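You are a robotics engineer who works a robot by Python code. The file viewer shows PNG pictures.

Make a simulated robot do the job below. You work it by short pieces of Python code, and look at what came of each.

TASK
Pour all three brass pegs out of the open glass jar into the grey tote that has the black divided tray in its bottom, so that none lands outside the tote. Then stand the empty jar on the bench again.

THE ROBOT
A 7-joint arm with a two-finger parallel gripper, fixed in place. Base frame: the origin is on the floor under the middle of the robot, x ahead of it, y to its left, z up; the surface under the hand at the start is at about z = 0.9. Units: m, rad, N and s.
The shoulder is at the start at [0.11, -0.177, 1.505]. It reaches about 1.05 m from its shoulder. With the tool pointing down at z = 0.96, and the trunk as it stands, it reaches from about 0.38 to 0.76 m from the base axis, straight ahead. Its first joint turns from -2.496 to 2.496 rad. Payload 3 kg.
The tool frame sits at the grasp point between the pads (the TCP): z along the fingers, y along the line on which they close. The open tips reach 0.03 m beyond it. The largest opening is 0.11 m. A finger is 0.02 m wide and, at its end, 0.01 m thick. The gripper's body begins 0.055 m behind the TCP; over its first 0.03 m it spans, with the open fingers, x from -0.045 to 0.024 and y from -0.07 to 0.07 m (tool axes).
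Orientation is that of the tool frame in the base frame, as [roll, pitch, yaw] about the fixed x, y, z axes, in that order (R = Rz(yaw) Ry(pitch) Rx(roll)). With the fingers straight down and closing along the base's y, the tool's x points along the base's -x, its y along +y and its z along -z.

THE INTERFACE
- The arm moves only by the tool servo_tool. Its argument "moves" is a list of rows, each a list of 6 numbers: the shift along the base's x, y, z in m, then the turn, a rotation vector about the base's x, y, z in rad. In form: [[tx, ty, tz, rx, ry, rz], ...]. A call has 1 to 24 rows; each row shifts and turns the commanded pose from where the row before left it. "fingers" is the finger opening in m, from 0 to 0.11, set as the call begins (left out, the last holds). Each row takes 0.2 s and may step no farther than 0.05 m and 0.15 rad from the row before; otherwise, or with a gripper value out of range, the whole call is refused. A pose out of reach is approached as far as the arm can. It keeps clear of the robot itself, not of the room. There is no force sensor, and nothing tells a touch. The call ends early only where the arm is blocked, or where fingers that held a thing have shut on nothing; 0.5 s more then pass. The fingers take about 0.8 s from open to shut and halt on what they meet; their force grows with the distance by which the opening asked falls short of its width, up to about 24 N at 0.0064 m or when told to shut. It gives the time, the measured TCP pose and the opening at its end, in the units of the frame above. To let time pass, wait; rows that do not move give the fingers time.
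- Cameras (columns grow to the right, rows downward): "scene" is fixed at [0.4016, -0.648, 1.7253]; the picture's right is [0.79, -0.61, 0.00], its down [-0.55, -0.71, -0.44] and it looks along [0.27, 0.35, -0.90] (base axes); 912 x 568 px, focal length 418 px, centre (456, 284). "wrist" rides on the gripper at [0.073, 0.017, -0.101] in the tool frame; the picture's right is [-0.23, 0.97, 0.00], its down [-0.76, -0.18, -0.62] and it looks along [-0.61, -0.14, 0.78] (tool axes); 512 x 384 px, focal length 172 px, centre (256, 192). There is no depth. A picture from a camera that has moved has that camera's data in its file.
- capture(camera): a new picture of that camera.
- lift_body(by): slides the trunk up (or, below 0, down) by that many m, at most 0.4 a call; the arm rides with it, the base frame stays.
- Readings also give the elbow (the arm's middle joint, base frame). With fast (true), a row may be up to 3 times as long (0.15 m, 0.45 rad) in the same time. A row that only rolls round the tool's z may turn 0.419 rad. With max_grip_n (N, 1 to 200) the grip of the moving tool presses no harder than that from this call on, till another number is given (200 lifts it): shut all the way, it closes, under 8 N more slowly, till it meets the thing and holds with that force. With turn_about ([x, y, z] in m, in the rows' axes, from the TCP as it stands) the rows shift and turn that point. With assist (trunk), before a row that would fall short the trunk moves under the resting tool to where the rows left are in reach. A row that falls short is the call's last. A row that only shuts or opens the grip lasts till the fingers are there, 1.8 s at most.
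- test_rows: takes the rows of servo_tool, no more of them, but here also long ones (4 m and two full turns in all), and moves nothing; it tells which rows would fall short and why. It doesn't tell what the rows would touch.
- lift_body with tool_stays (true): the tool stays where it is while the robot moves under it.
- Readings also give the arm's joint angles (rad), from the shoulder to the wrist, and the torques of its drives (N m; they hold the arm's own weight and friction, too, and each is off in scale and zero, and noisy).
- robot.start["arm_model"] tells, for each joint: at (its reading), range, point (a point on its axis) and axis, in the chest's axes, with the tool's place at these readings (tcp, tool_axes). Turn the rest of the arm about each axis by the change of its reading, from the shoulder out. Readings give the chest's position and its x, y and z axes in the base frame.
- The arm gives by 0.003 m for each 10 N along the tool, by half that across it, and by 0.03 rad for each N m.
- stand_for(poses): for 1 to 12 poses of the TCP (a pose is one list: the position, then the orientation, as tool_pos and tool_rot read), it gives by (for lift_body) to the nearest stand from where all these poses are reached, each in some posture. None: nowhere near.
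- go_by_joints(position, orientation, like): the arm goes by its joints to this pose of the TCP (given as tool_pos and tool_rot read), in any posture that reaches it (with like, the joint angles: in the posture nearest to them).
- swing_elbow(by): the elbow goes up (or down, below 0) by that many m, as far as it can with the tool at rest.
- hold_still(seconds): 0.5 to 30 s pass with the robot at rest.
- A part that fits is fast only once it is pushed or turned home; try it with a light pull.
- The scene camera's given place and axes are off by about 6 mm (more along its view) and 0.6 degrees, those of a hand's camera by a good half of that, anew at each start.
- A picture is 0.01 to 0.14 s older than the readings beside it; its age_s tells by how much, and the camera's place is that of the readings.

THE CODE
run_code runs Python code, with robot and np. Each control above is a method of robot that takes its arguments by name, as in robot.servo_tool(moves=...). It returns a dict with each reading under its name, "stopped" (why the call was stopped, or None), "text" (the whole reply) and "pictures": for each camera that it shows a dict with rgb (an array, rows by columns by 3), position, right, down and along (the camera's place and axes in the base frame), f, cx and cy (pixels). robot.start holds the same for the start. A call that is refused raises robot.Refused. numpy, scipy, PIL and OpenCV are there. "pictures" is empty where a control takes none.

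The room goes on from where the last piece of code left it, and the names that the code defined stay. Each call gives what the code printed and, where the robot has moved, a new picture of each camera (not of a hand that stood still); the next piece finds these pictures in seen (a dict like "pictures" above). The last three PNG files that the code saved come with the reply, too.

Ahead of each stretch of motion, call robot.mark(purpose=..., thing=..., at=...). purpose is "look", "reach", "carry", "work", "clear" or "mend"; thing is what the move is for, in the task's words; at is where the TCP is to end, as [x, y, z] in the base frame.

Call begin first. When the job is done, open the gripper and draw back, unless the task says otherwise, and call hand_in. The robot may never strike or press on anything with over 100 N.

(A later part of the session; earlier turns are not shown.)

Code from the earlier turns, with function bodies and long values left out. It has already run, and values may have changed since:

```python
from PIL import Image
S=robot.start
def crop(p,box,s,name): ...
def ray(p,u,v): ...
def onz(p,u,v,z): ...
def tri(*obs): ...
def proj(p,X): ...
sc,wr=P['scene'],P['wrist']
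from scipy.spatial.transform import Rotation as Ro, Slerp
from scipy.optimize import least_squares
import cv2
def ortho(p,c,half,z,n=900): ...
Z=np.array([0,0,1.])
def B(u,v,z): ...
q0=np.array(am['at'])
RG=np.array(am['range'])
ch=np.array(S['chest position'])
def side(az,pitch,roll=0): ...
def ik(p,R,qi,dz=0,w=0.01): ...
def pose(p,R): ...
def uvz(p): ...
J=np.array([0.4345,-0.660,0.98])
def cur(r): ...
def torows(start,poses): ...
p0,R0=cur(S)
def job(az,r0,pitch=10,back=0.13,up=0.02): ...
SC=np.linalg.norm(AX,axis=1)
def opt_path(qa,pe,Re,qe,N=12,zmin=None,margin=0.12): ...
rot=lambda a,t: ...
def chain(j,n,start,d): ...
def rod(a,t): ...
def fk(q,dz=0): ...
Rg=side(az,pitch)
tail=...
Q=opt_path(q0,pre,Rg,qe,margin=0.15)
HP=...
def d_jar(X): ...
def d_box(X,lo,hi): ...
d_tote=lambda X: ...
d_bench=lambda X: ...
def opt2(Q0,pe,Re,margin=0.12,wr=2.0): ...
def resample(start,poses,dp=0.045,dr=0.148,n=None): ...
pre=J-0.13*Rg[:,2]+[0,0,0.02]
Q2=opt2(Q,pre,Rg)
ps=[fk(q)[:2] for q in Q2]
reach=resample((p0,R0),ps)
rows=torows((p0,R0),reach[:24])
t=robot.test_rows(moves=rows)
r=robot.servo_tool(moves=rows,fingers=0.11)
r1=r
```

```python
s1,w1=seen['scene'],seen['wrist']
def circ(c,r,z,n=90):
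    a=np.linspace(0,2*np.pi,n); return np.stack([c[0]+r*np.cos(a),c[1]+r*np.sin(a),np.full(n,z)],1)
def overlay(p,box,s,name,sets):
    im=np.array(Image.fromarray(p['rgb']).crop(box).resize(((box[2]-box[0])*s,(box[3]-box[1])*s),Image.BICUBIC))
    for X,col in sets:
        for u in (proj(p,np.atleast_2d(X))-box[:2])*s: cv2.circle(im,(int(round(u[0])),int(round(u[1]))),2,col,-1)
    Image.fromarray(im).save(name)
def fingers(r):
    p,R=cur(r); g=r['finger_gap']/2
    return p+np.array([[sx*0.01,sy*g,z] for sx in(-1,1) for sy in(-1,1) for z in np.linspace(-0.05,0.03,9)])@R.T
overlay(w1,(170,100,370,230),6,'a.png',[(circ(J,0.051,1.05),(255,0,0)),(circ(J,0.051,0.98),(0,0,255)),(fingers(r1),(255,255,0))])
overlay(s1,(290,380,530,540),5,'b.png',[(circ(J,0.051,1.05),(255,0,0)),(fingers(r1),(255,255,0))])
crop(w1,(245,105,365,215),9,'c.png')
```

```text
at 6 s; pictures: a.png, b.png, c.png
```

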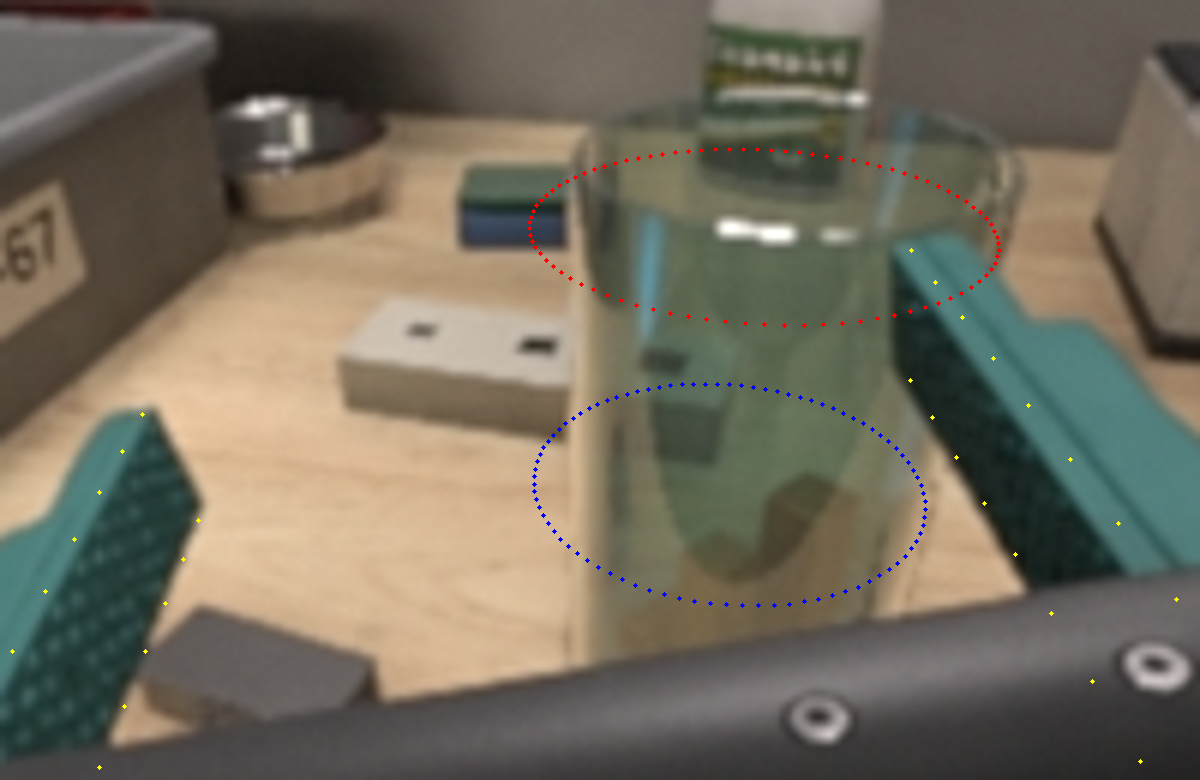

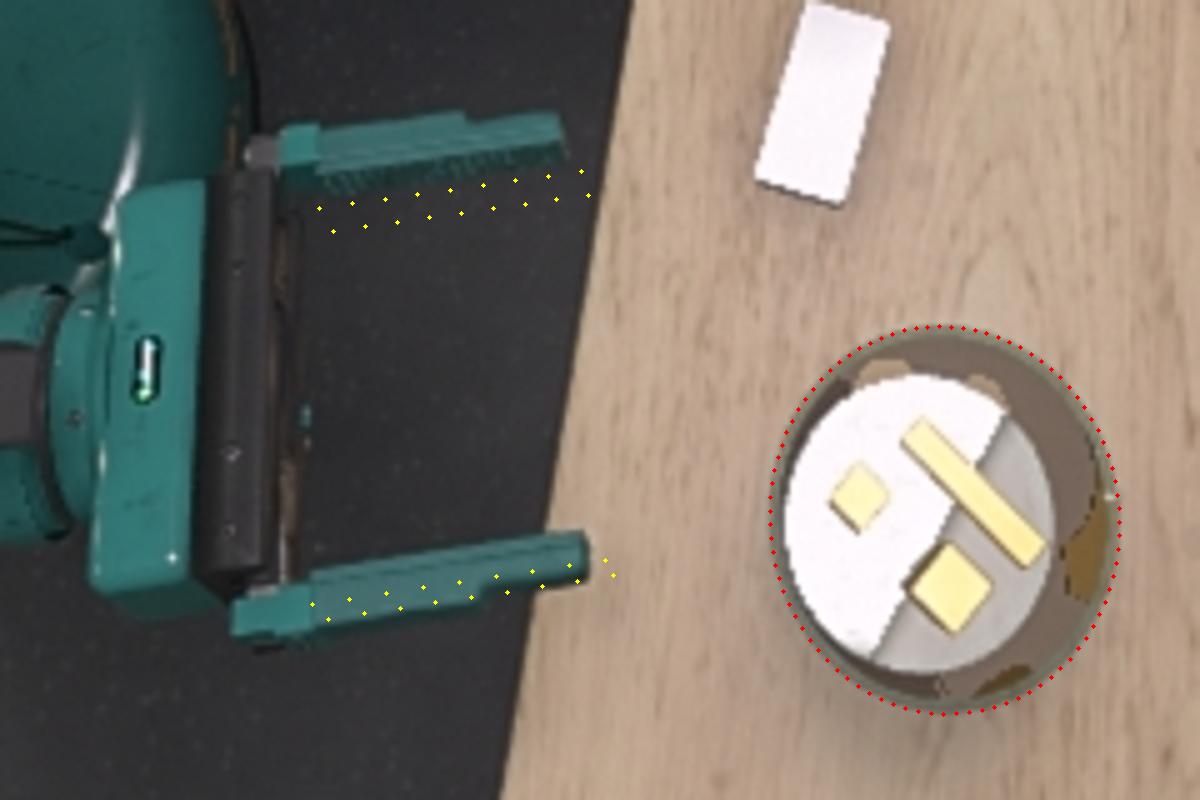

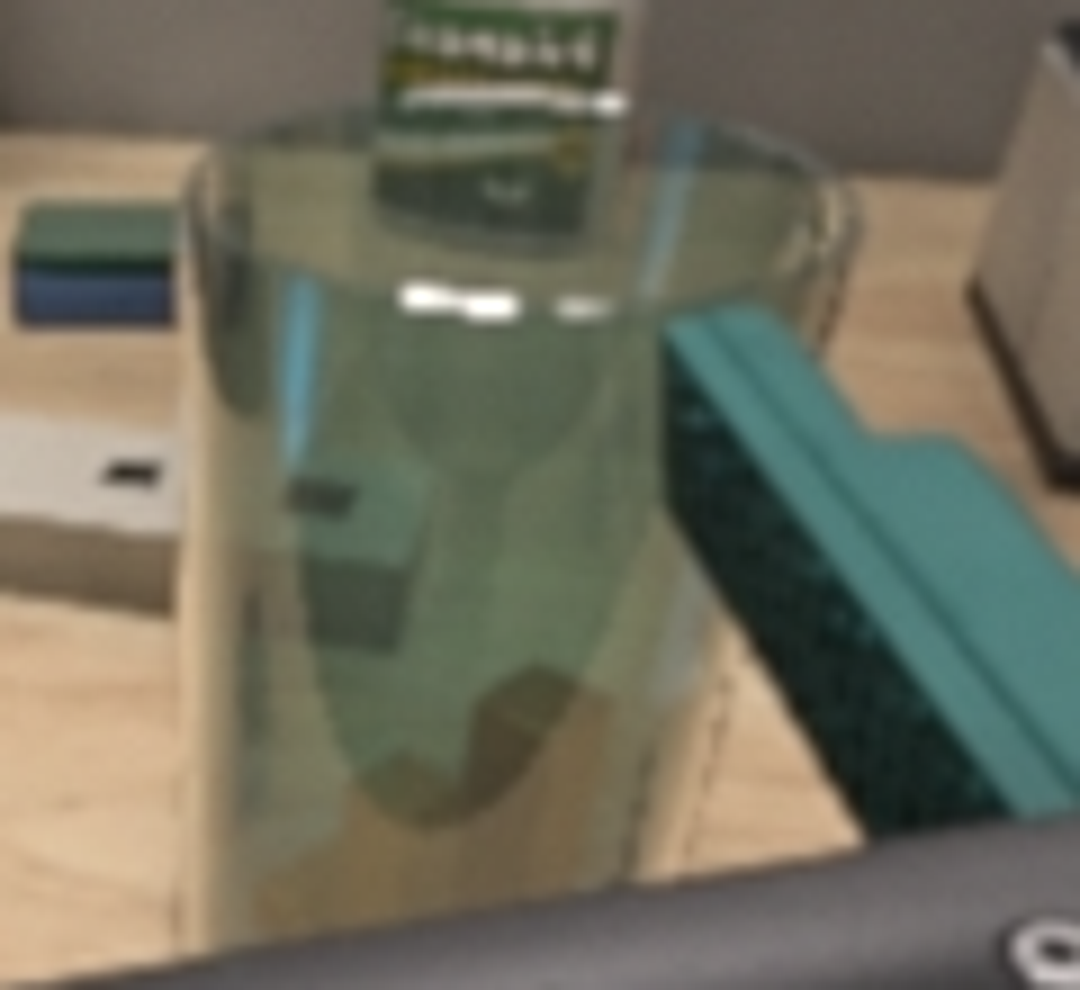

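```python
crop(s1,(370,390,420,510),9,'a.png')
crop(w1,(0,85,280,250),5,'b.png')
crop(s1,(430,160,670,340),5,'c.png')
```

```text
at 6 s; pictures: a.png, b.png, c.png
```

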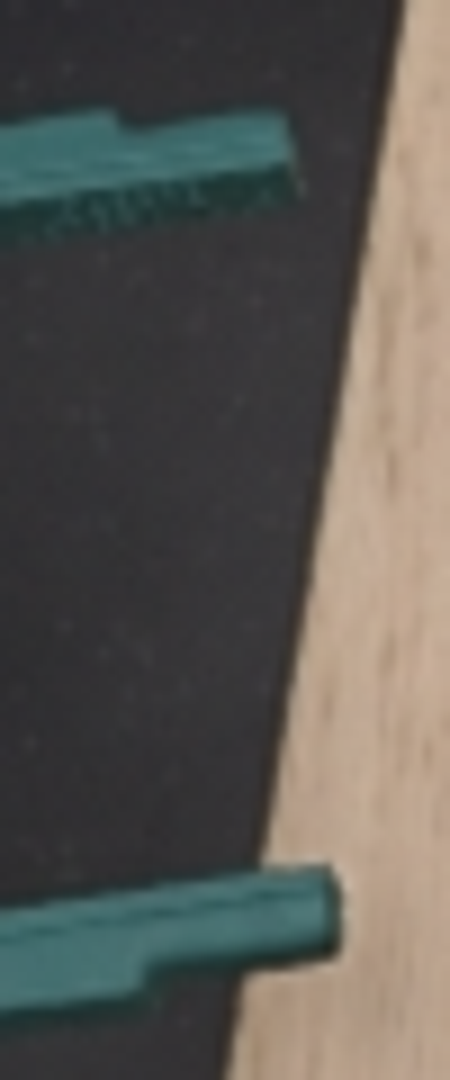

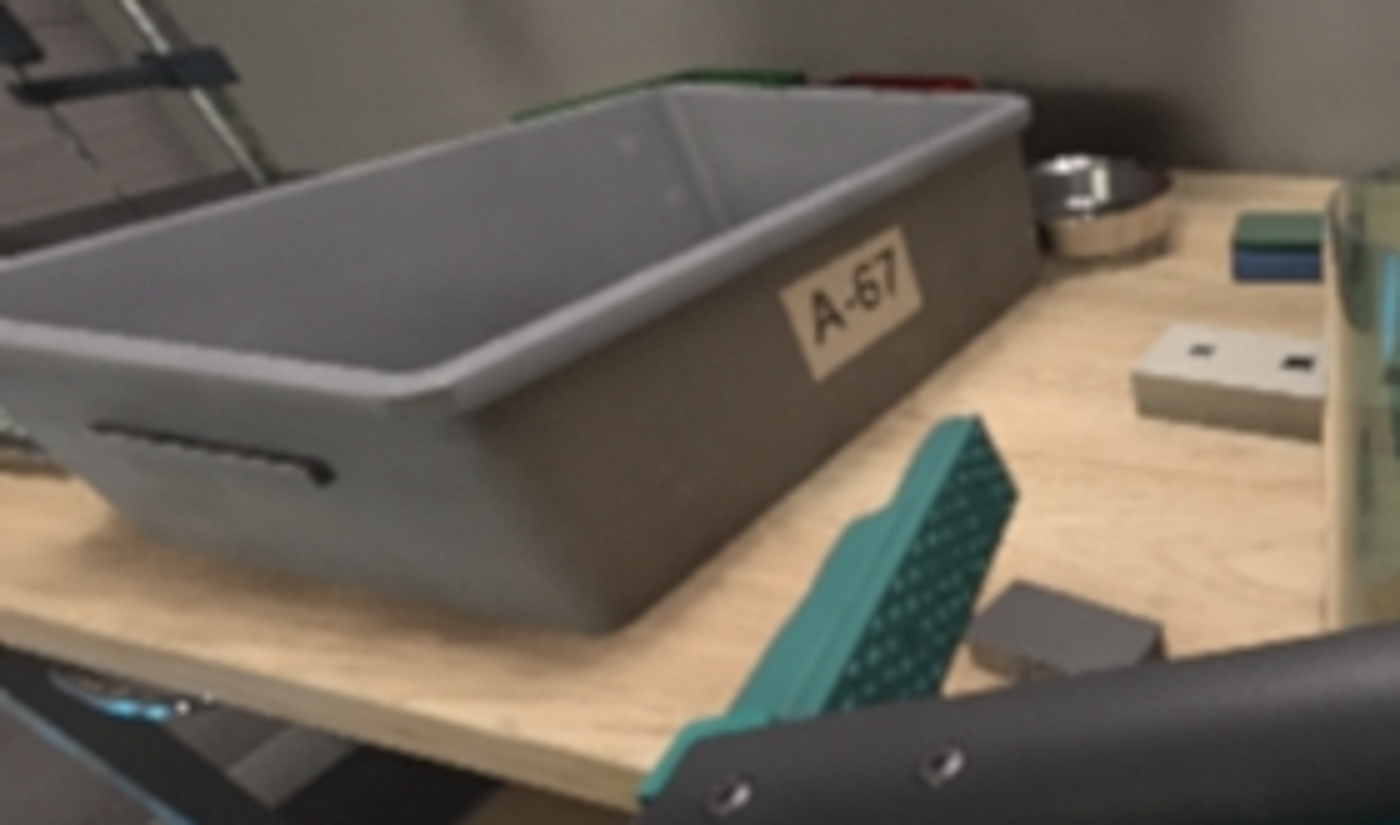

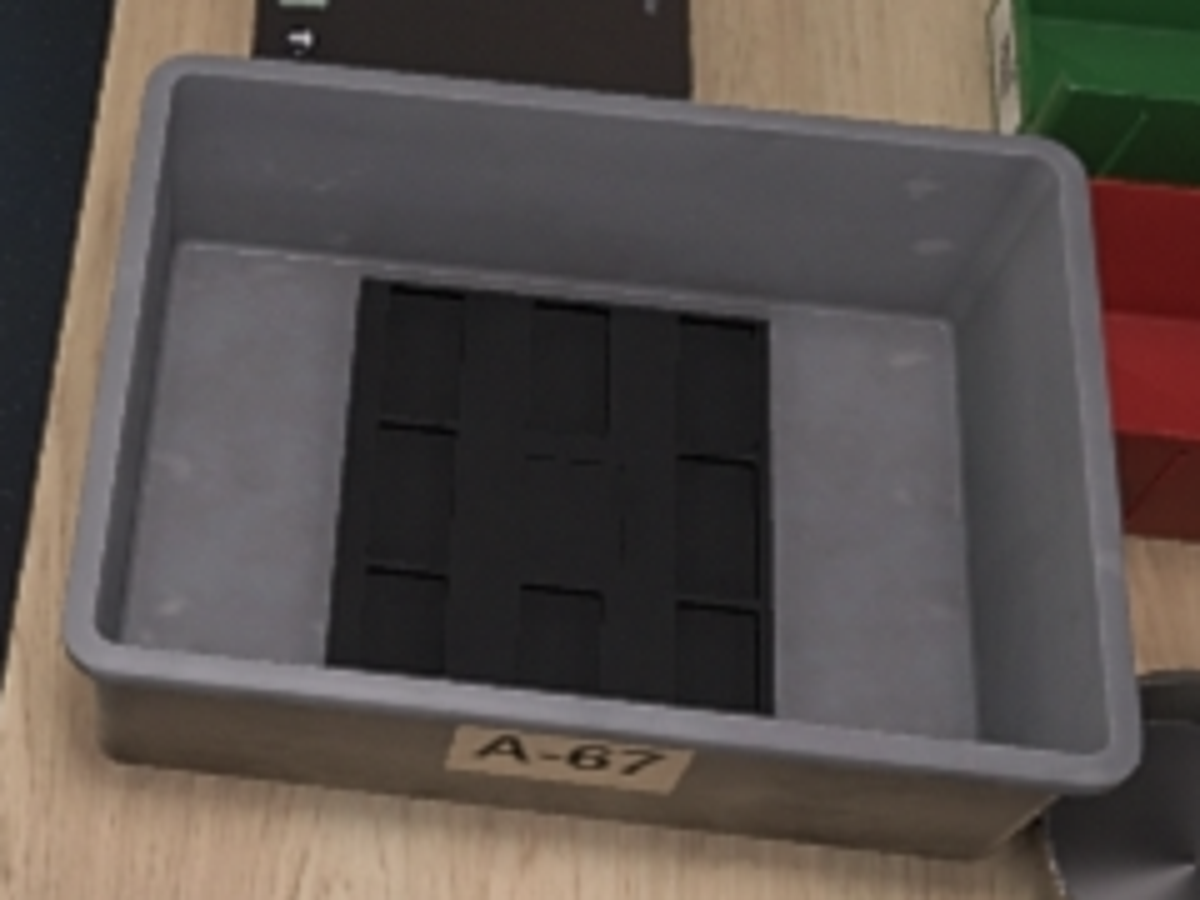

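```python
def adj(p,e):
    M=np.stack([p['right'],p['down'],p['along']],1); M2=M@Ro.from_rotvec(e[3:6]).as_matrix()
    q=dict(p); q.update(position=p['position']+M@e[:3],right=M2[:,0],down=M2[:,1],along=M2[:,2]); return q
c=lambda x0,y0,s:(lambda u,v:(x0+u/s,y0+v/s))
sA=c(370,390,9); sB=c(290,380,5); sT=c(430,160,5); s4=c(380,340,4); sJ=c(420,420,8); sH=c(340,0,5)
w0c=c(0,0,4); w0b=c(0,0,10); wA=c(170,100,6); wB=c(0,85,5); wC=c(245,105,9)
feat={
'hole_s':[('s',s4(738,257)),('w0',w0c(311,433)),('w1',wA(421,330))],
'hole_m':[('s',s4(730,381)),('w0',w0c(198,374)),('w1',wA(537,345))],
'hole_b':[('s',s4(722,513)),('w0',w0c(75,310))],
'blk_c':[('s',s4(679,186)),('w0',w0c(372,420)),('w1',wA(338,355))],
'blk_bot':[('w0',w0c(402,412)),('w1',wA(346,406))],
'wh1':[('s',sB(891,22)),('w0',w0b(905,265)),('w1',wA(203,607))],
'wh2':[('s',sB(843,204)),('w1',wA(374,660))],
'lab1':[('s',sT(443,768)),('w1',wB(818,381))],
'lab2':[('s',sT(670,795)),('w1',wB(922,305))],
'rim_nl':[('s',sT(103,637)),('w0',w0c(615,198)),('w1',wB(415,374))],
'rim_nr':[('s',sT(1102,748)),('w0',w0c(502,782)),('w1',wB(995,100))],
'rim_fl':[('s',sT(178,77)),('w0',w0c(1135,530))],
'rim_fr':[('s',sT(1048,160)),('w1',wB(665,92))],
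'tray_fl':[('s',sT(362,278)),('w0',w0c(1015,573))],
'tray_fr':[('s',sT(768,321)),('w0',w0c(902,750))],
'tote_bot':[('s',sT(108,755)),('w1',wB(605,630))],
}
tips=[('s',r1,(1,-1),sA(291,160)),('s',r1,(-1,-1),sA(303,198)),('s',r1,(1,1),sA(331,865)),
      ('w1',r1,(1,-1),wA(152,408)),('w1',r1,(-1,-1),wA(204,502)),('w1',r1,(1,1),wA(893,248)),('w1',r1,(-1,1),wA(893,365)),
      ('s',S,(1,1),sH(445,492)),('s',S,(-1,1),sH(490,470))]
rim_s=[sJ(192,510),sJ(752,505),sJ(465,198),sJ(480,820)]
o=lambda u,v:tuple(proj(sc,[0.434-0.06+u*0.12/959,-0.661+0.06-v*0.12/959,1.05]))
rim_s+=[o(75,470),o(893,470),o(485,60),o(485,878)]
rim_w=[wC(186,200),wC(860,215),wC(460,303),wC(600,312),wC(300,117),wC(740,122),wC(300,275)]
side_w=[wC(182,300),wC(178,600),wC(178,900),wC(838,340),wC(738,650),wC(690,850)]
names=list(feat)
X0=np.array([tri(*[({'s':sc,'w0':wr,'w1':w1}[k],*uv) for k,uv in feat[n]])[0] for n in names])
def dcurve(uv,C):
    a,b=C[:-1],C[1:]; t=np.clip(((uv-a)*(b-a)).sum(1)/((b-a)**2).sum(1),0,1); d=uv-(a+(b-a)*t[:,None]); i=np.argmin((d**2).sum(1)); e=(b-a)[i]
    return (e[0]*d[i,1]-e[1]*d[i,0])/np.linalg.norm(e)
def dside(p,uv,cc,rad):
    o_,d=ray(p,*uv); n=np.array([-d[1],d[0]])/np.hypot(d[0],d[1]); return abs((cc-o_[:2])@n)-rad
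def res(x):
    cams={'s':adj(sc,x[:6]),'w0':adj(wr,x[6:12]),'w1':adj(w1,x[6:12])}
    jx=x[12:16]; tp=x[16:19]; X=x[19:].reshape(-1,3)
    r=[x[:3]/[0.005,0.005,0.008],x[3:6]/0.009,x[6:9]/0.003,x[9:12]/0.006,(tp-[0.01,0.055,0.03])/[0.001,0.0005,0.002]]
    for n,P_ in zip(names,X):
        for k,uv in feat[n]: r.append((proj(cams[k],P_)-uv)/(1.5 if n[:3] in('rim','tot') else 0.7))
    for k,rr,(sx,sy),uv in tips:
        p,R=cur(rr); r.append((proj(cams[k],p+R@(tp*[sx,sy,1]))-uv)/0.8)
    for k,L in (('s',rim_s),('w1',rim_w)):
        C=proj(cams[k],circ(jx,jx[3],jx[2],200)); r.append([dcurve(np.array(uv),C)/(0.4 if k=='s' else 0.9) for uv in L])
    r.append([dside(cams['w1'],uv,jx[:2],jx[3])/0.0012 for uv in side_w])
    return np.concatenate(r)
sol=least_squares(res,np.r_[np.zeros(12),0.434,-0.67,1.06,0.05,0.01,0.055,0.03,X0.ravel()],x_scale=0.01,loss='soft_l1')
x=sol.x; print('scene',x[:6],'wrist',x[6:12]); print('jar',x[12:16],'tip',x[16:19]); print('rms',np.sqrt((sol.fun**2).mean()),np.abs(sol.fun).max())
cov=np.linalg.inv(sol.jac.T@sol.jac); print('sd jar',np.sqrt(np.diag(cov))[12:16])
for n,P_ in zip(names,x[19:].reshape(-1,3)): print(n,uvz(P_))
print(sol.fun[-39:].round(1))
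ES,EW,JAR=x[:6].copy(),x[6:12].copy(),x[12:16].copy()
overlay(adj(w1,EW),(170,100,370,230),6,'a.png',[(circ(JAR,JAR[3],JAR[2]),(255,0,0)),(circ(JAR,JAR[3],0.98),(0,0,255)),(fingers(r1),(255,255,0))])
```

```text
scene [ 0.0041  0.0067  0.0004 -0.0036  0.0043 -0.0018] wrist [ 0.0007  0.0018 -0.0058 -0.0015 -0.0011 -0.001 ]
jar [ 0.4346 -0.6703  1.0636  0.0498] tip [0.0093 0.0556 0.031 ]
rms 0.41755368706305035 1.939538857112054
sd jar [0.0014 0.0009 0.0009 0.0003]
hole_s [ 0.9325 -0.0139  0.9291]
hole_m [ 0.9294 -0.069   0.9294]
hole_b [ 0.9269 -0.1243  0.9287]
blk_c [0.9054 0.0161 0.9268]
blk_bot [0.907  0.0162 0.9006]
wh1 [0.7513 0.0019 0.916 ]
wh2 [ 0.741  -0.0655  0.9178]
lab1 [0.8359 0.1499 0.9425]
lab2 [0.9262 0.1502 0.9427]
rim_nl [0.6975 0.1567 1.018 ]
rim_nr [1.0641 0.1569 1.0203]
rim_fl [0.6946 0.4241 1.0171]
rim_fr [1.0649 0.4276 1.0158]
tray_fl [0.7863 0.4029 0.9162]
tray_fr [0.9744 0.4034 0.9154]
tote_bot [0.6979 0.1552 0.9051]
[-0.3  0.4 -0.1  0.7 -0.1 -0.4  0.3 -0.4 -0.1 -0.1 -0.   0.1  0.1  0.1
 -0.   0.3  0.3 -0.3 -0.2  0.2  0.5 -0.   0.5 -0.1  0.3  0.1 -0.4 -1.
 -0.4  0.1 -1.   0.3  0.  -0.3 -0.1 -0.5  0.4 -1.   0.1]
at 6 s; pictures: a.png
```

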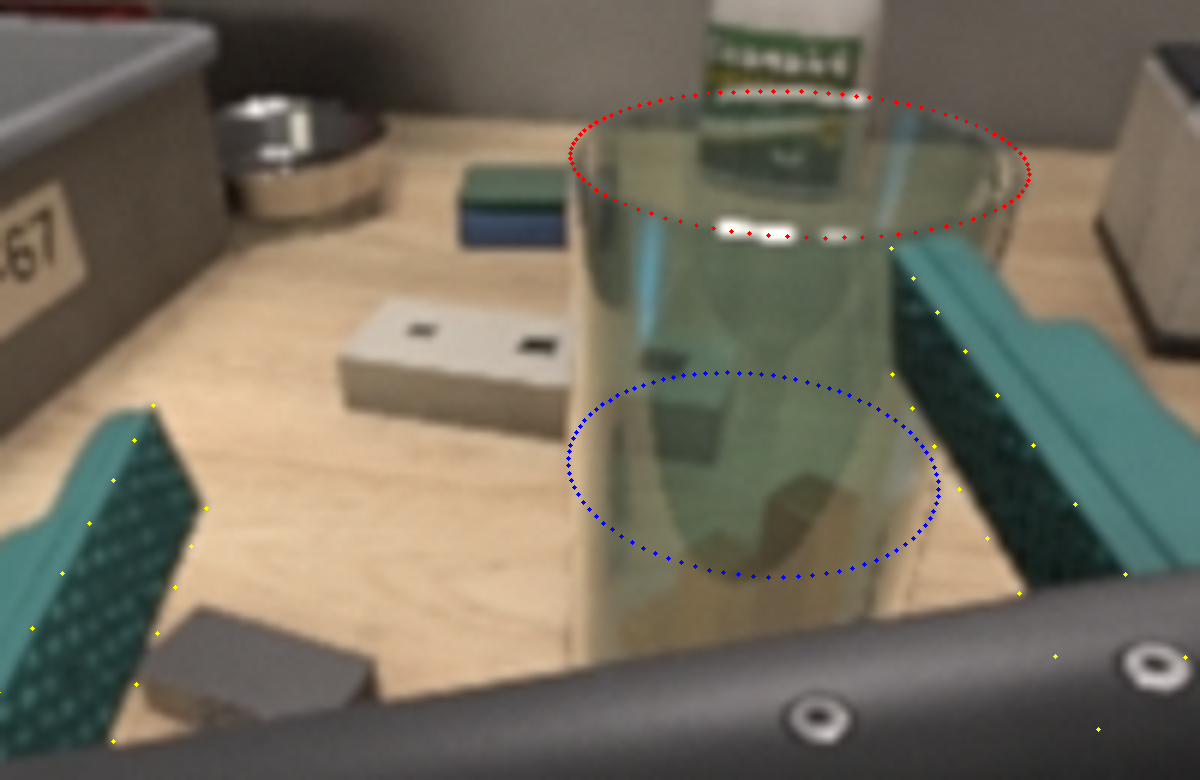

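```python
J=np.array([JAR[0],JAR[1],0.975]); hd=np.array([Rg[0,2],Rg[1,2],0]); hd/=np.linalg.norm(hd)
G=J-0.006*hd
def bez(Pc,s):
    Pc=[np.array(p,float) for p in Pc]
    while len(Pc)>1: Pc=[a+(b-a)*s for a,b in zip(Pc,Pc[1:])]
    return Pc[0]
def run(start,poses,**kw):
    rows=torows(start,poses)
    t=robot.test_rows(moves=rows)
    if 'every row is in reach' not in t['text']: print('NOT RUN:',t['text']); return None
    r=robot.servo_tool(moves=rows,**kw); p,R=cur(r)
    print(r['text'],'\nstopped',r['stopped'],'err',p-poses[-1][0],Ro.from_matrix(R@poses[-1][1].T).as_rotvec()); return r
pa,Ra=cur(r1); near=G-0.06*Rg[:,2]
sl=Slerp([0,1],Ro.from_matrix([Ra,Rg]))
ps=[(bez([pa,G-0.125*Rg[:,2],near],s),sl(min(1,s*1.4)).as_matrix()) for s in (0.14,0.32,0.52,0.72,0.89,1)]
for a,b in ps: X=a+HP@b.T; print(uvz(a),d_jar(X).min().round(3),d_bench(X).min().round(3))
robot.mark(purpose='reach',thing='open glass jar',at=[float(x) for x in G])
r2=run((pa,Ra),ps)
```

```text
[ 0.6438 -0.1535  1.0449] 0.05 0.106
[ 0.6534 -0.1658  1.0258] 0.049 0.089
[ 0.6676 -0.1751  1.0087] 0.046 0.071
[ 0.6856 -0.1796  0.996 ] 0.039 0.056
[ 0.7039 -0.1797  0.9886] 0.03 0.049
[ 0.7172 -0.178   0.9854] 0.024 0.046
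t: 7.7
tool_pos: [0.3816, -0.6324, 0.9824]
tool_rot: [-3.127, -1.393, -0.624]
finger_gap: 0.1101
joint angles: [1.588, -0.044, -0.222, 0.482, 0.848, -0.394, 1.857]
joint torques: [-0.85, 6.01, -3.45, 3.81, 1.61, 0.23, 0.11]
elbow: [0.1958, -0.2823, 0.9916]
joints allow a turn about the tool's z of: [1.571, -5.236]
trunk travel left (down, up): [-0.812, 0.078]
chest position: [0.0, -0.002, 1.4208]
chest axes: [[1.0, 0.0, -0.0006], [0.0, 1.0, 0.0021], [0.0006, -0.0021, 1.0]] 
stopped None err [ 0.0003  0.0006 -0.003 ] [0.004  0.0012 0.0012]
at 8 s; pictures: scene, wrist
```

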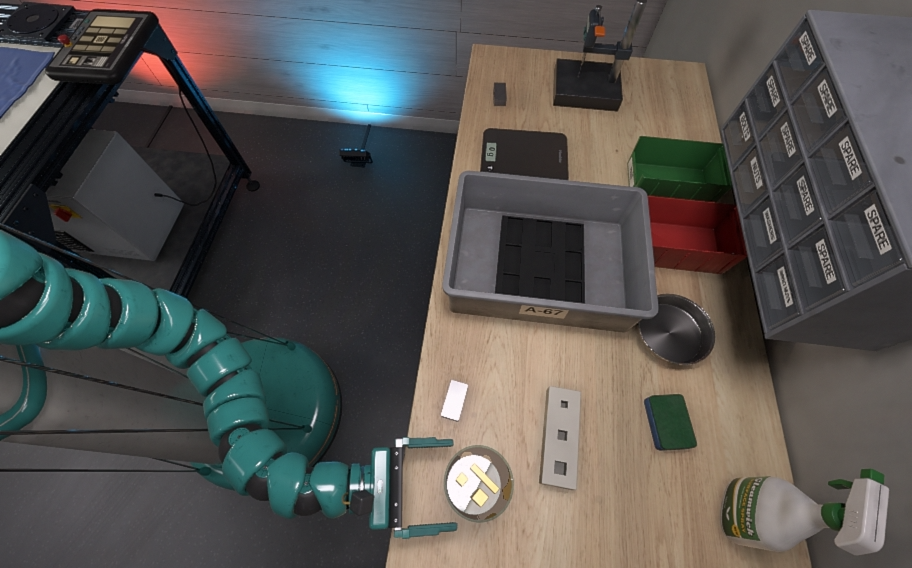

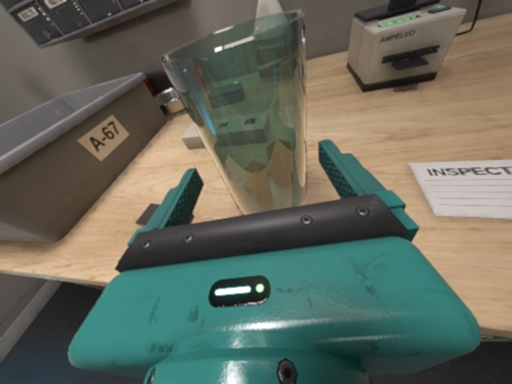

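```python
s2,w2=adj(seen['scene'],ES),adj(seen['wrist'],EW)
overlay(w2,(150,0,360,230),5,'a.png',[(circ(JAR,JAR[3],JAR[2]),(255,0,0)),(circ(JAR,JAR[3],0.975),(0,0,255)),(circ(JAR,JAR[3],0.90),(0,255,0)),(fingers(r2),(255,255,0))])
overlay(s2,(370,420,530,550),7,'b.png',[(circ(JAR,JAR[3],JAR[2]),(255,0,0)),(circ(JAR,JAR[3],0.975),(0,0,255)),(fingers(r2),(255,255,0))])
p,R=cur(r2); print((J-p)@R)
```

```text
[0.0042 0.0008 0.0655]
at 8 s; pictures: a.png, b.png
```

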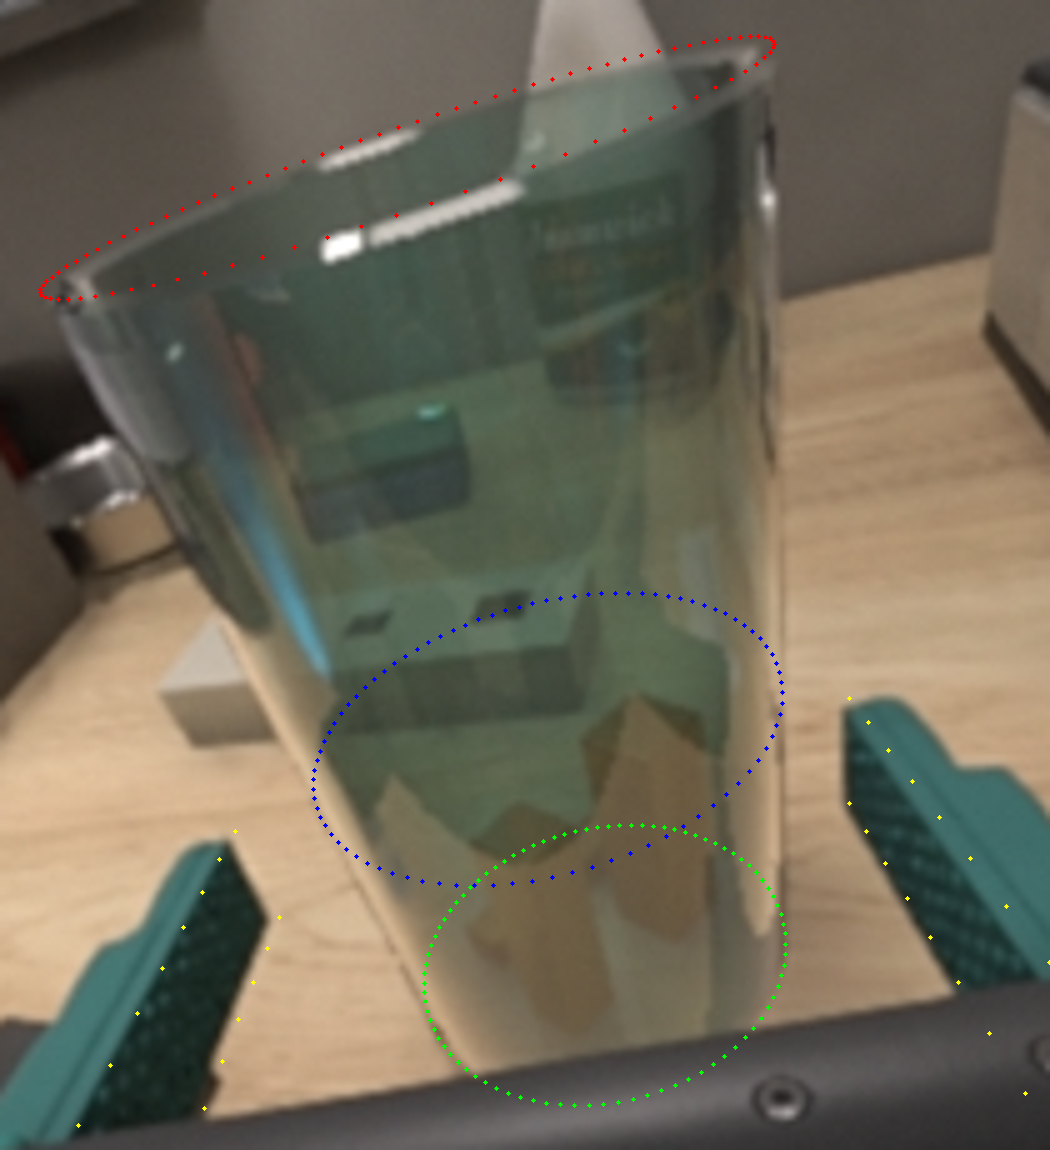

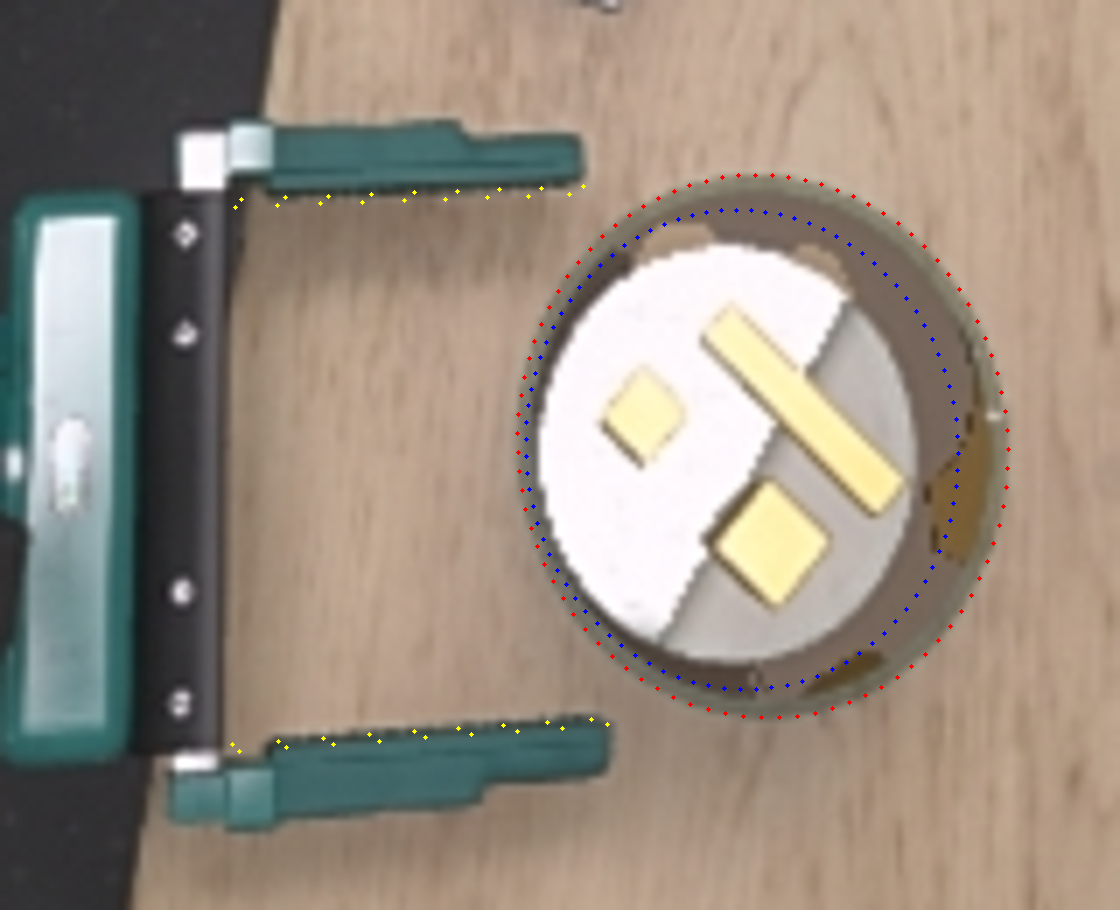

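```python
pa,Ra=cur(r2)
ps=[(pa+(G-pa)*s,Ra) for s in (0.25,0.55,0.83,1)]
r3=run((pa,Ra),ps)
p,R=cur(r3); off=(J-p)@R; print(off)
if r3['stopped'] is None and abs(off[1])<0.003:
    r4=robot.servo_tool(moves=[[0]*6],fingers=0.0); print(r4['text'])
    crop(r4['pictures']['scene'],(390,420,550,550),7,'a.png')
```

```text
t: 9.0
tool_pos: [0.431, -0.6666, 0.9757]
tool_rot: [-3.13, -1.394, -0.622]
finger_gap: 0.1101
joint angles: [1.531, 0.005, -0.239, 0.426, 0.799, -0.34, 1.838]
joint torques: [-0.89, 7.74, -4.12, 4.44, 1.55, 0.07, 0.14]
elbow: [0.2159, -0.3151, 0.9952]
joints allow a turn about the tool's z of: [1.571, -5.236]
trunk travel left (down, up): [-0.812, 0.078]
chest position: [0.0019, -0.0037, 1.4194]
chest axes: [[1.0, 0.0, -0.0006], [0.0, 1.0, 0.0022], [0.0006, -0.0022, 1.0]] 
stopped None err [0.0013 0.0003 0.0007] [-0.001  -0.0005 -0.001 ]
[0.0002 0.001  0.0051]
t: 10.2
tool_pos: [0.4299, -0.6679, 0.9754]
tool_rot: [-3.124, -1.393, -0.63]
finger_gap: 0.0994
joint angles: [1.531, 0.005, -0.239, 0.426, 0.796, -0.34, 1.841]
joint torques: [-1.97, 6.43, -4.87, 2.94, 1.6, -1.1, 0.15]
elbow: [0.2154, -0.3185, 0.9992]
joints allow a turn about the tool's z of: [1.571, -5.236]
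trunk travel left (down, up): [-0.812, 0.078]
chest position: [0.0018, -0.004, 1.4193]
chest axes: [[1.0, -0.0001, -0.0005], [0.0001, 1.0, 0.0025], [0.0005, -0.0025, 1.0]]
Traceback (most recent call last):
  File "code17", line 8, in <module>
    crop(r4['pictures']['scene'],(390,420,550,550),7,'a.png')
         ~~~~~~~~~~~~~~^^^^^^^^^
KeyError: 'scene'
at 10 s; pictures: scene, wrist
```

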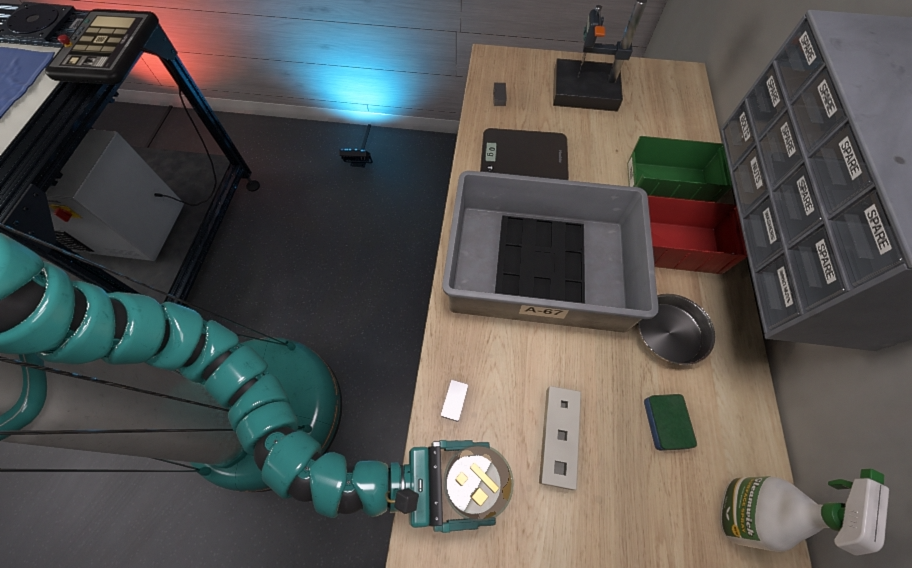

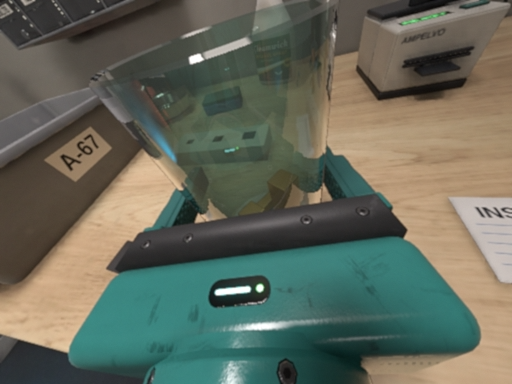

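```python
w_grip=seen['wrist']; pg,Rgr=cur(r4)
JC=(np.array([J[0],J[1],pg[2]])-pg)@Rgr; JA=Z@Rgr
JP=np.vstack([(circ(J,0.05,z,25)-pg)@Rgr for z in np.linspace(0.9,1.063,17)]); RIM=(circ(J,0.048,1.063,73)-pg)@Rgr
robot.mark(purpose='carry',thing='open glass jar',at=[float(x) for x in B(0.9,0.18,1.125)])
r5=run((pg,Rgr),[(pg+Z*h,Rgr) for h in (0.006,0.02,0.04,0.055)])
```

```text
t: 12.1
tool_pos: [0.4308, -0.6668, 1.031]
tool_rot: [-3.121, -1.396, -0.628]
finger_gap: 0.0989
joint angles: [1.477, 0.007, -0.262, 0.476, 0.661, -0.379, 2.009]
joint torques: [0.38, 7.17, -3.39, 5.39, 1.35, 0.97, 0.1]
elbow: [0.2242, -0.3239, 1.021]
joints allow a turn about the tool's z of: [1.396, -6.283]
trunk travel left (down, up): [-0.812, 0.078]
chest position: [0.002, -0.0035, 1.4197]
chest axes: [[1.0, 0.0, -0.0007], [0.0, 1.0, 0.0021], [0.0007, -0.0021, 1.0]] 
stopped None err [0.0009 0.0011 0.0006] [-0.0013 -0.0027  0.005 ]
at 12 s; pictures: scene, wrist
```

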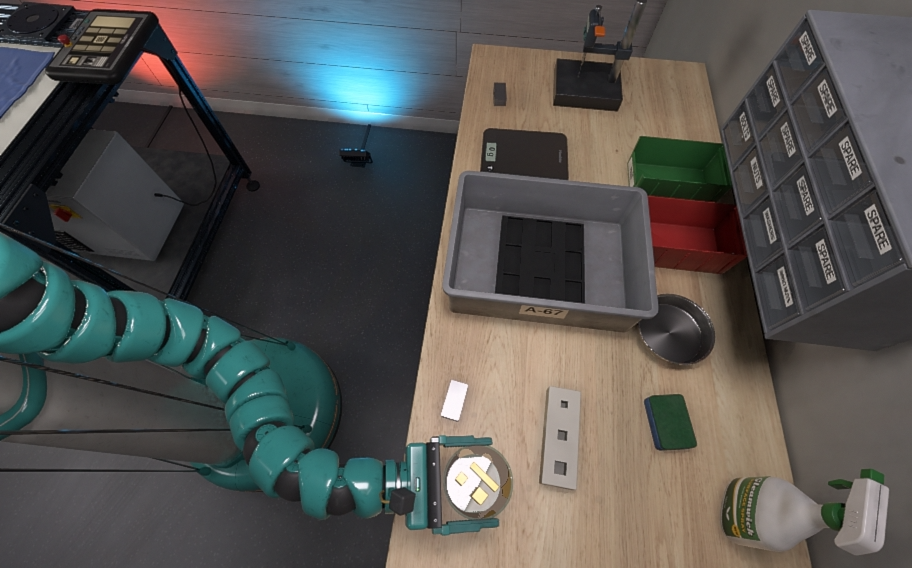

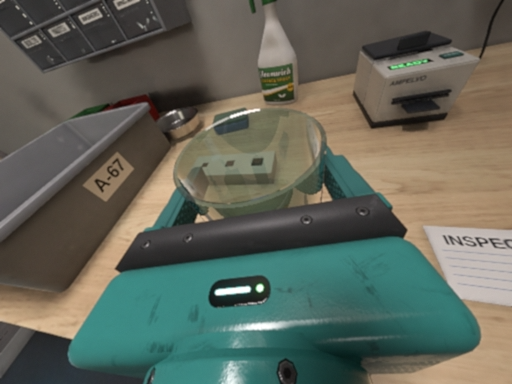

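```python
s5,w5=adj(seen['scene'],ES),adj(seen['wrist'],EW)
overlay(w5,(140,80,400,250),5,'a.png',[(circ(JAR,JAR[3],1.062),(255,0,0)),(fingers(r5),(255,255,0))])
overlay(s5,(390,420,550,550),7,'b.png',[(circ(JAR,JAR[3],JAR[2]),(255,0,0)),(fingers(r5),(255,255,0))])
overlay(adj(w_grip,EW),(80,0,400,250),4,'c.png',[(circ(JAR,JAR[3],1.062),(255,0,0)),(circ(JAR,JAR[3],0.975),(0,0,255)),(fingers(r4),(255,255,0))])
def jac(q):
    Jv=np.array([(fk(q+1e-5*e)[0]-fk(q-1e-5*e)[0])/2e-5 for e in np.eye(7)]); return Jv
for r in (r1,r2,r3,r4,r5):
    q=np.array(r['joint angles']); print(r['joint torques'],'per N down',jac(q)[:,2].round(3),r['finger_gap'])
print(robot.capture(camera='wrist')['text'])
```

```text
[-0.73, 4.01, -2.8, 4.12, 1.83, 0.29, 0.12] per N down [-0.     1.092 -0.489  1.278  0.262  0.228 -0.   ] 0.1101
[-0.85, 6.01, -3.45, 3.81, 1.61, 0.23, 0.11] per N down [-0.     1.352 -0.539  1.477  0.238  0.224 -0.   ] 0.1101
[-0.89, 7.74, -4.12, 4.44, 1.55, 0.07, 0.14] per N down [-0.     1.501 -0.583  1.552  0.218  0.213 -0.   ] 0.1101
[-1.97, 6.43, -4.87, 2.94, 1.6, -1.1, 0.15] per N down [-0.     1.502 -0.583  1.552  0.217  0.214 -0.   ] 0.0994
[0.38, 7.17, -3.39, 5.39, 1.35, 0.97, 0.1] per N down [-0.     1.542 -0.53   1.541  0.22   0.329 -0.   ] 0.0989
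taken
at 12 s; pictures: a.png, b.png, c.png
```

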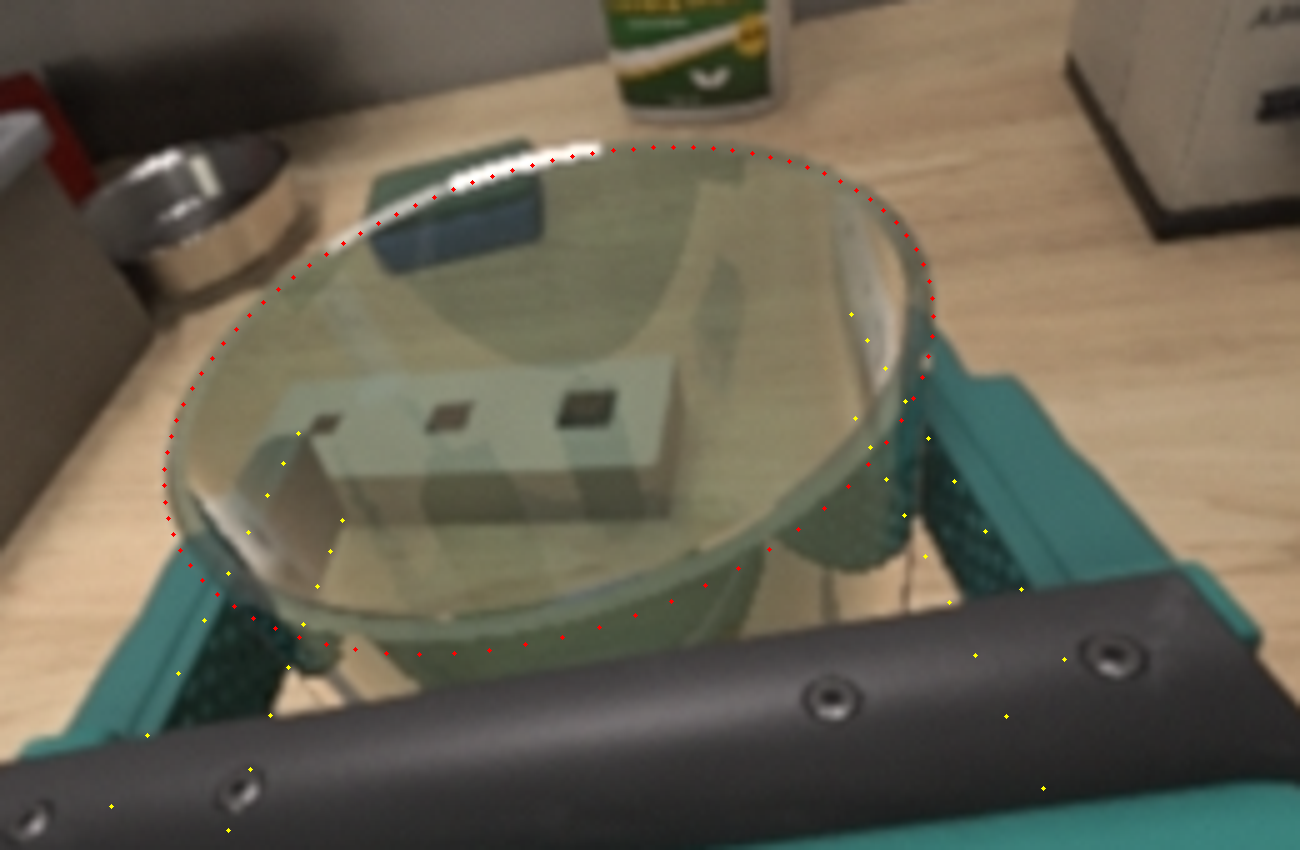

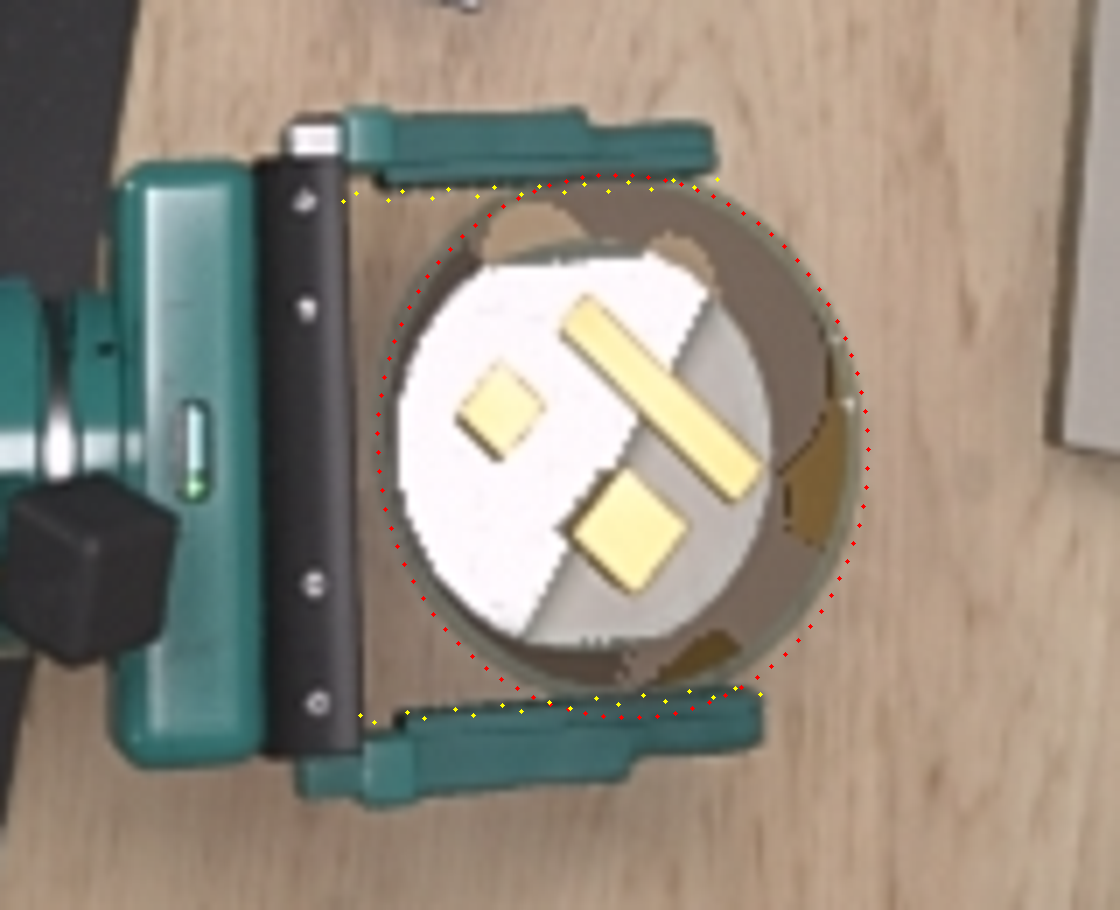

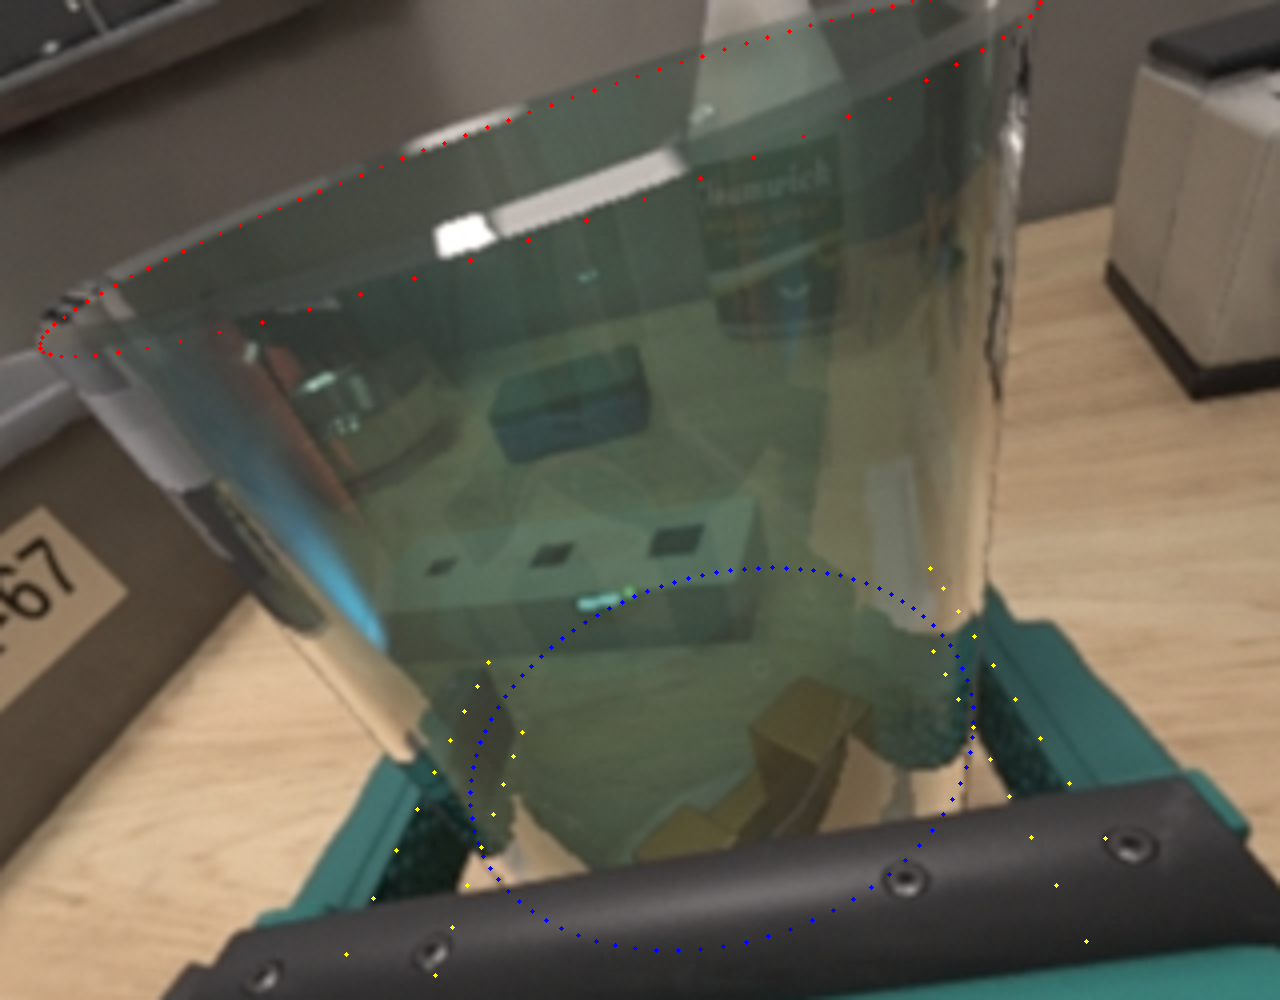

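```python
def avg(cam,n=6):
    L=[robot.capture(camera=cam)['pictures'][cam] for _ in range(n)]
    p=dict(L[-1]); p['rgb']=np.mean([a['rgb'] for a in L],0).round().astype(np.uint8); return p
s5=adj(avg('scene'),ES); w5raw=avg('wrist'); w5=adj(w5raw,EW)
def ortho_t(p,r,z,name,mm=6):
    c,R=cur(r); f=R[:,2]*[1,1,0]; f/=np.linalg.norm(f); y=np.cross(f,Z)
    a=np.arange(-100*mm,70*mm)/mm/1000; b=np.arange(-80*mm,80*mm)/mm/1000; A,Bb=np.meshgrid(a,b)
    X=np.array([c[0],c[1],z])+A[...,None]*f+Bb[...,None]*y
    uv=proj(p,X).astype(np.float32)-0.5; im=cv2.remap(p['rgb'],uv[...,0],uv[...,1],cv2.INTER_CUBIC); raw=im.copy()
    for k in (-55,-50,0,50,55): im[(k+80)*mm,::8]=(255,255,0)
    Image.fromarray(im).save(name); return raw
o5=ortho_t(s5,r5,1.063,'a.png'); o5f=ortho_t(s5,r5,1.04,'b.png'); o2=ortho_t(s2,r2,0.992,'c.png')
```

```text
at 12 s; pictures: a.png, b.png, c.png
```

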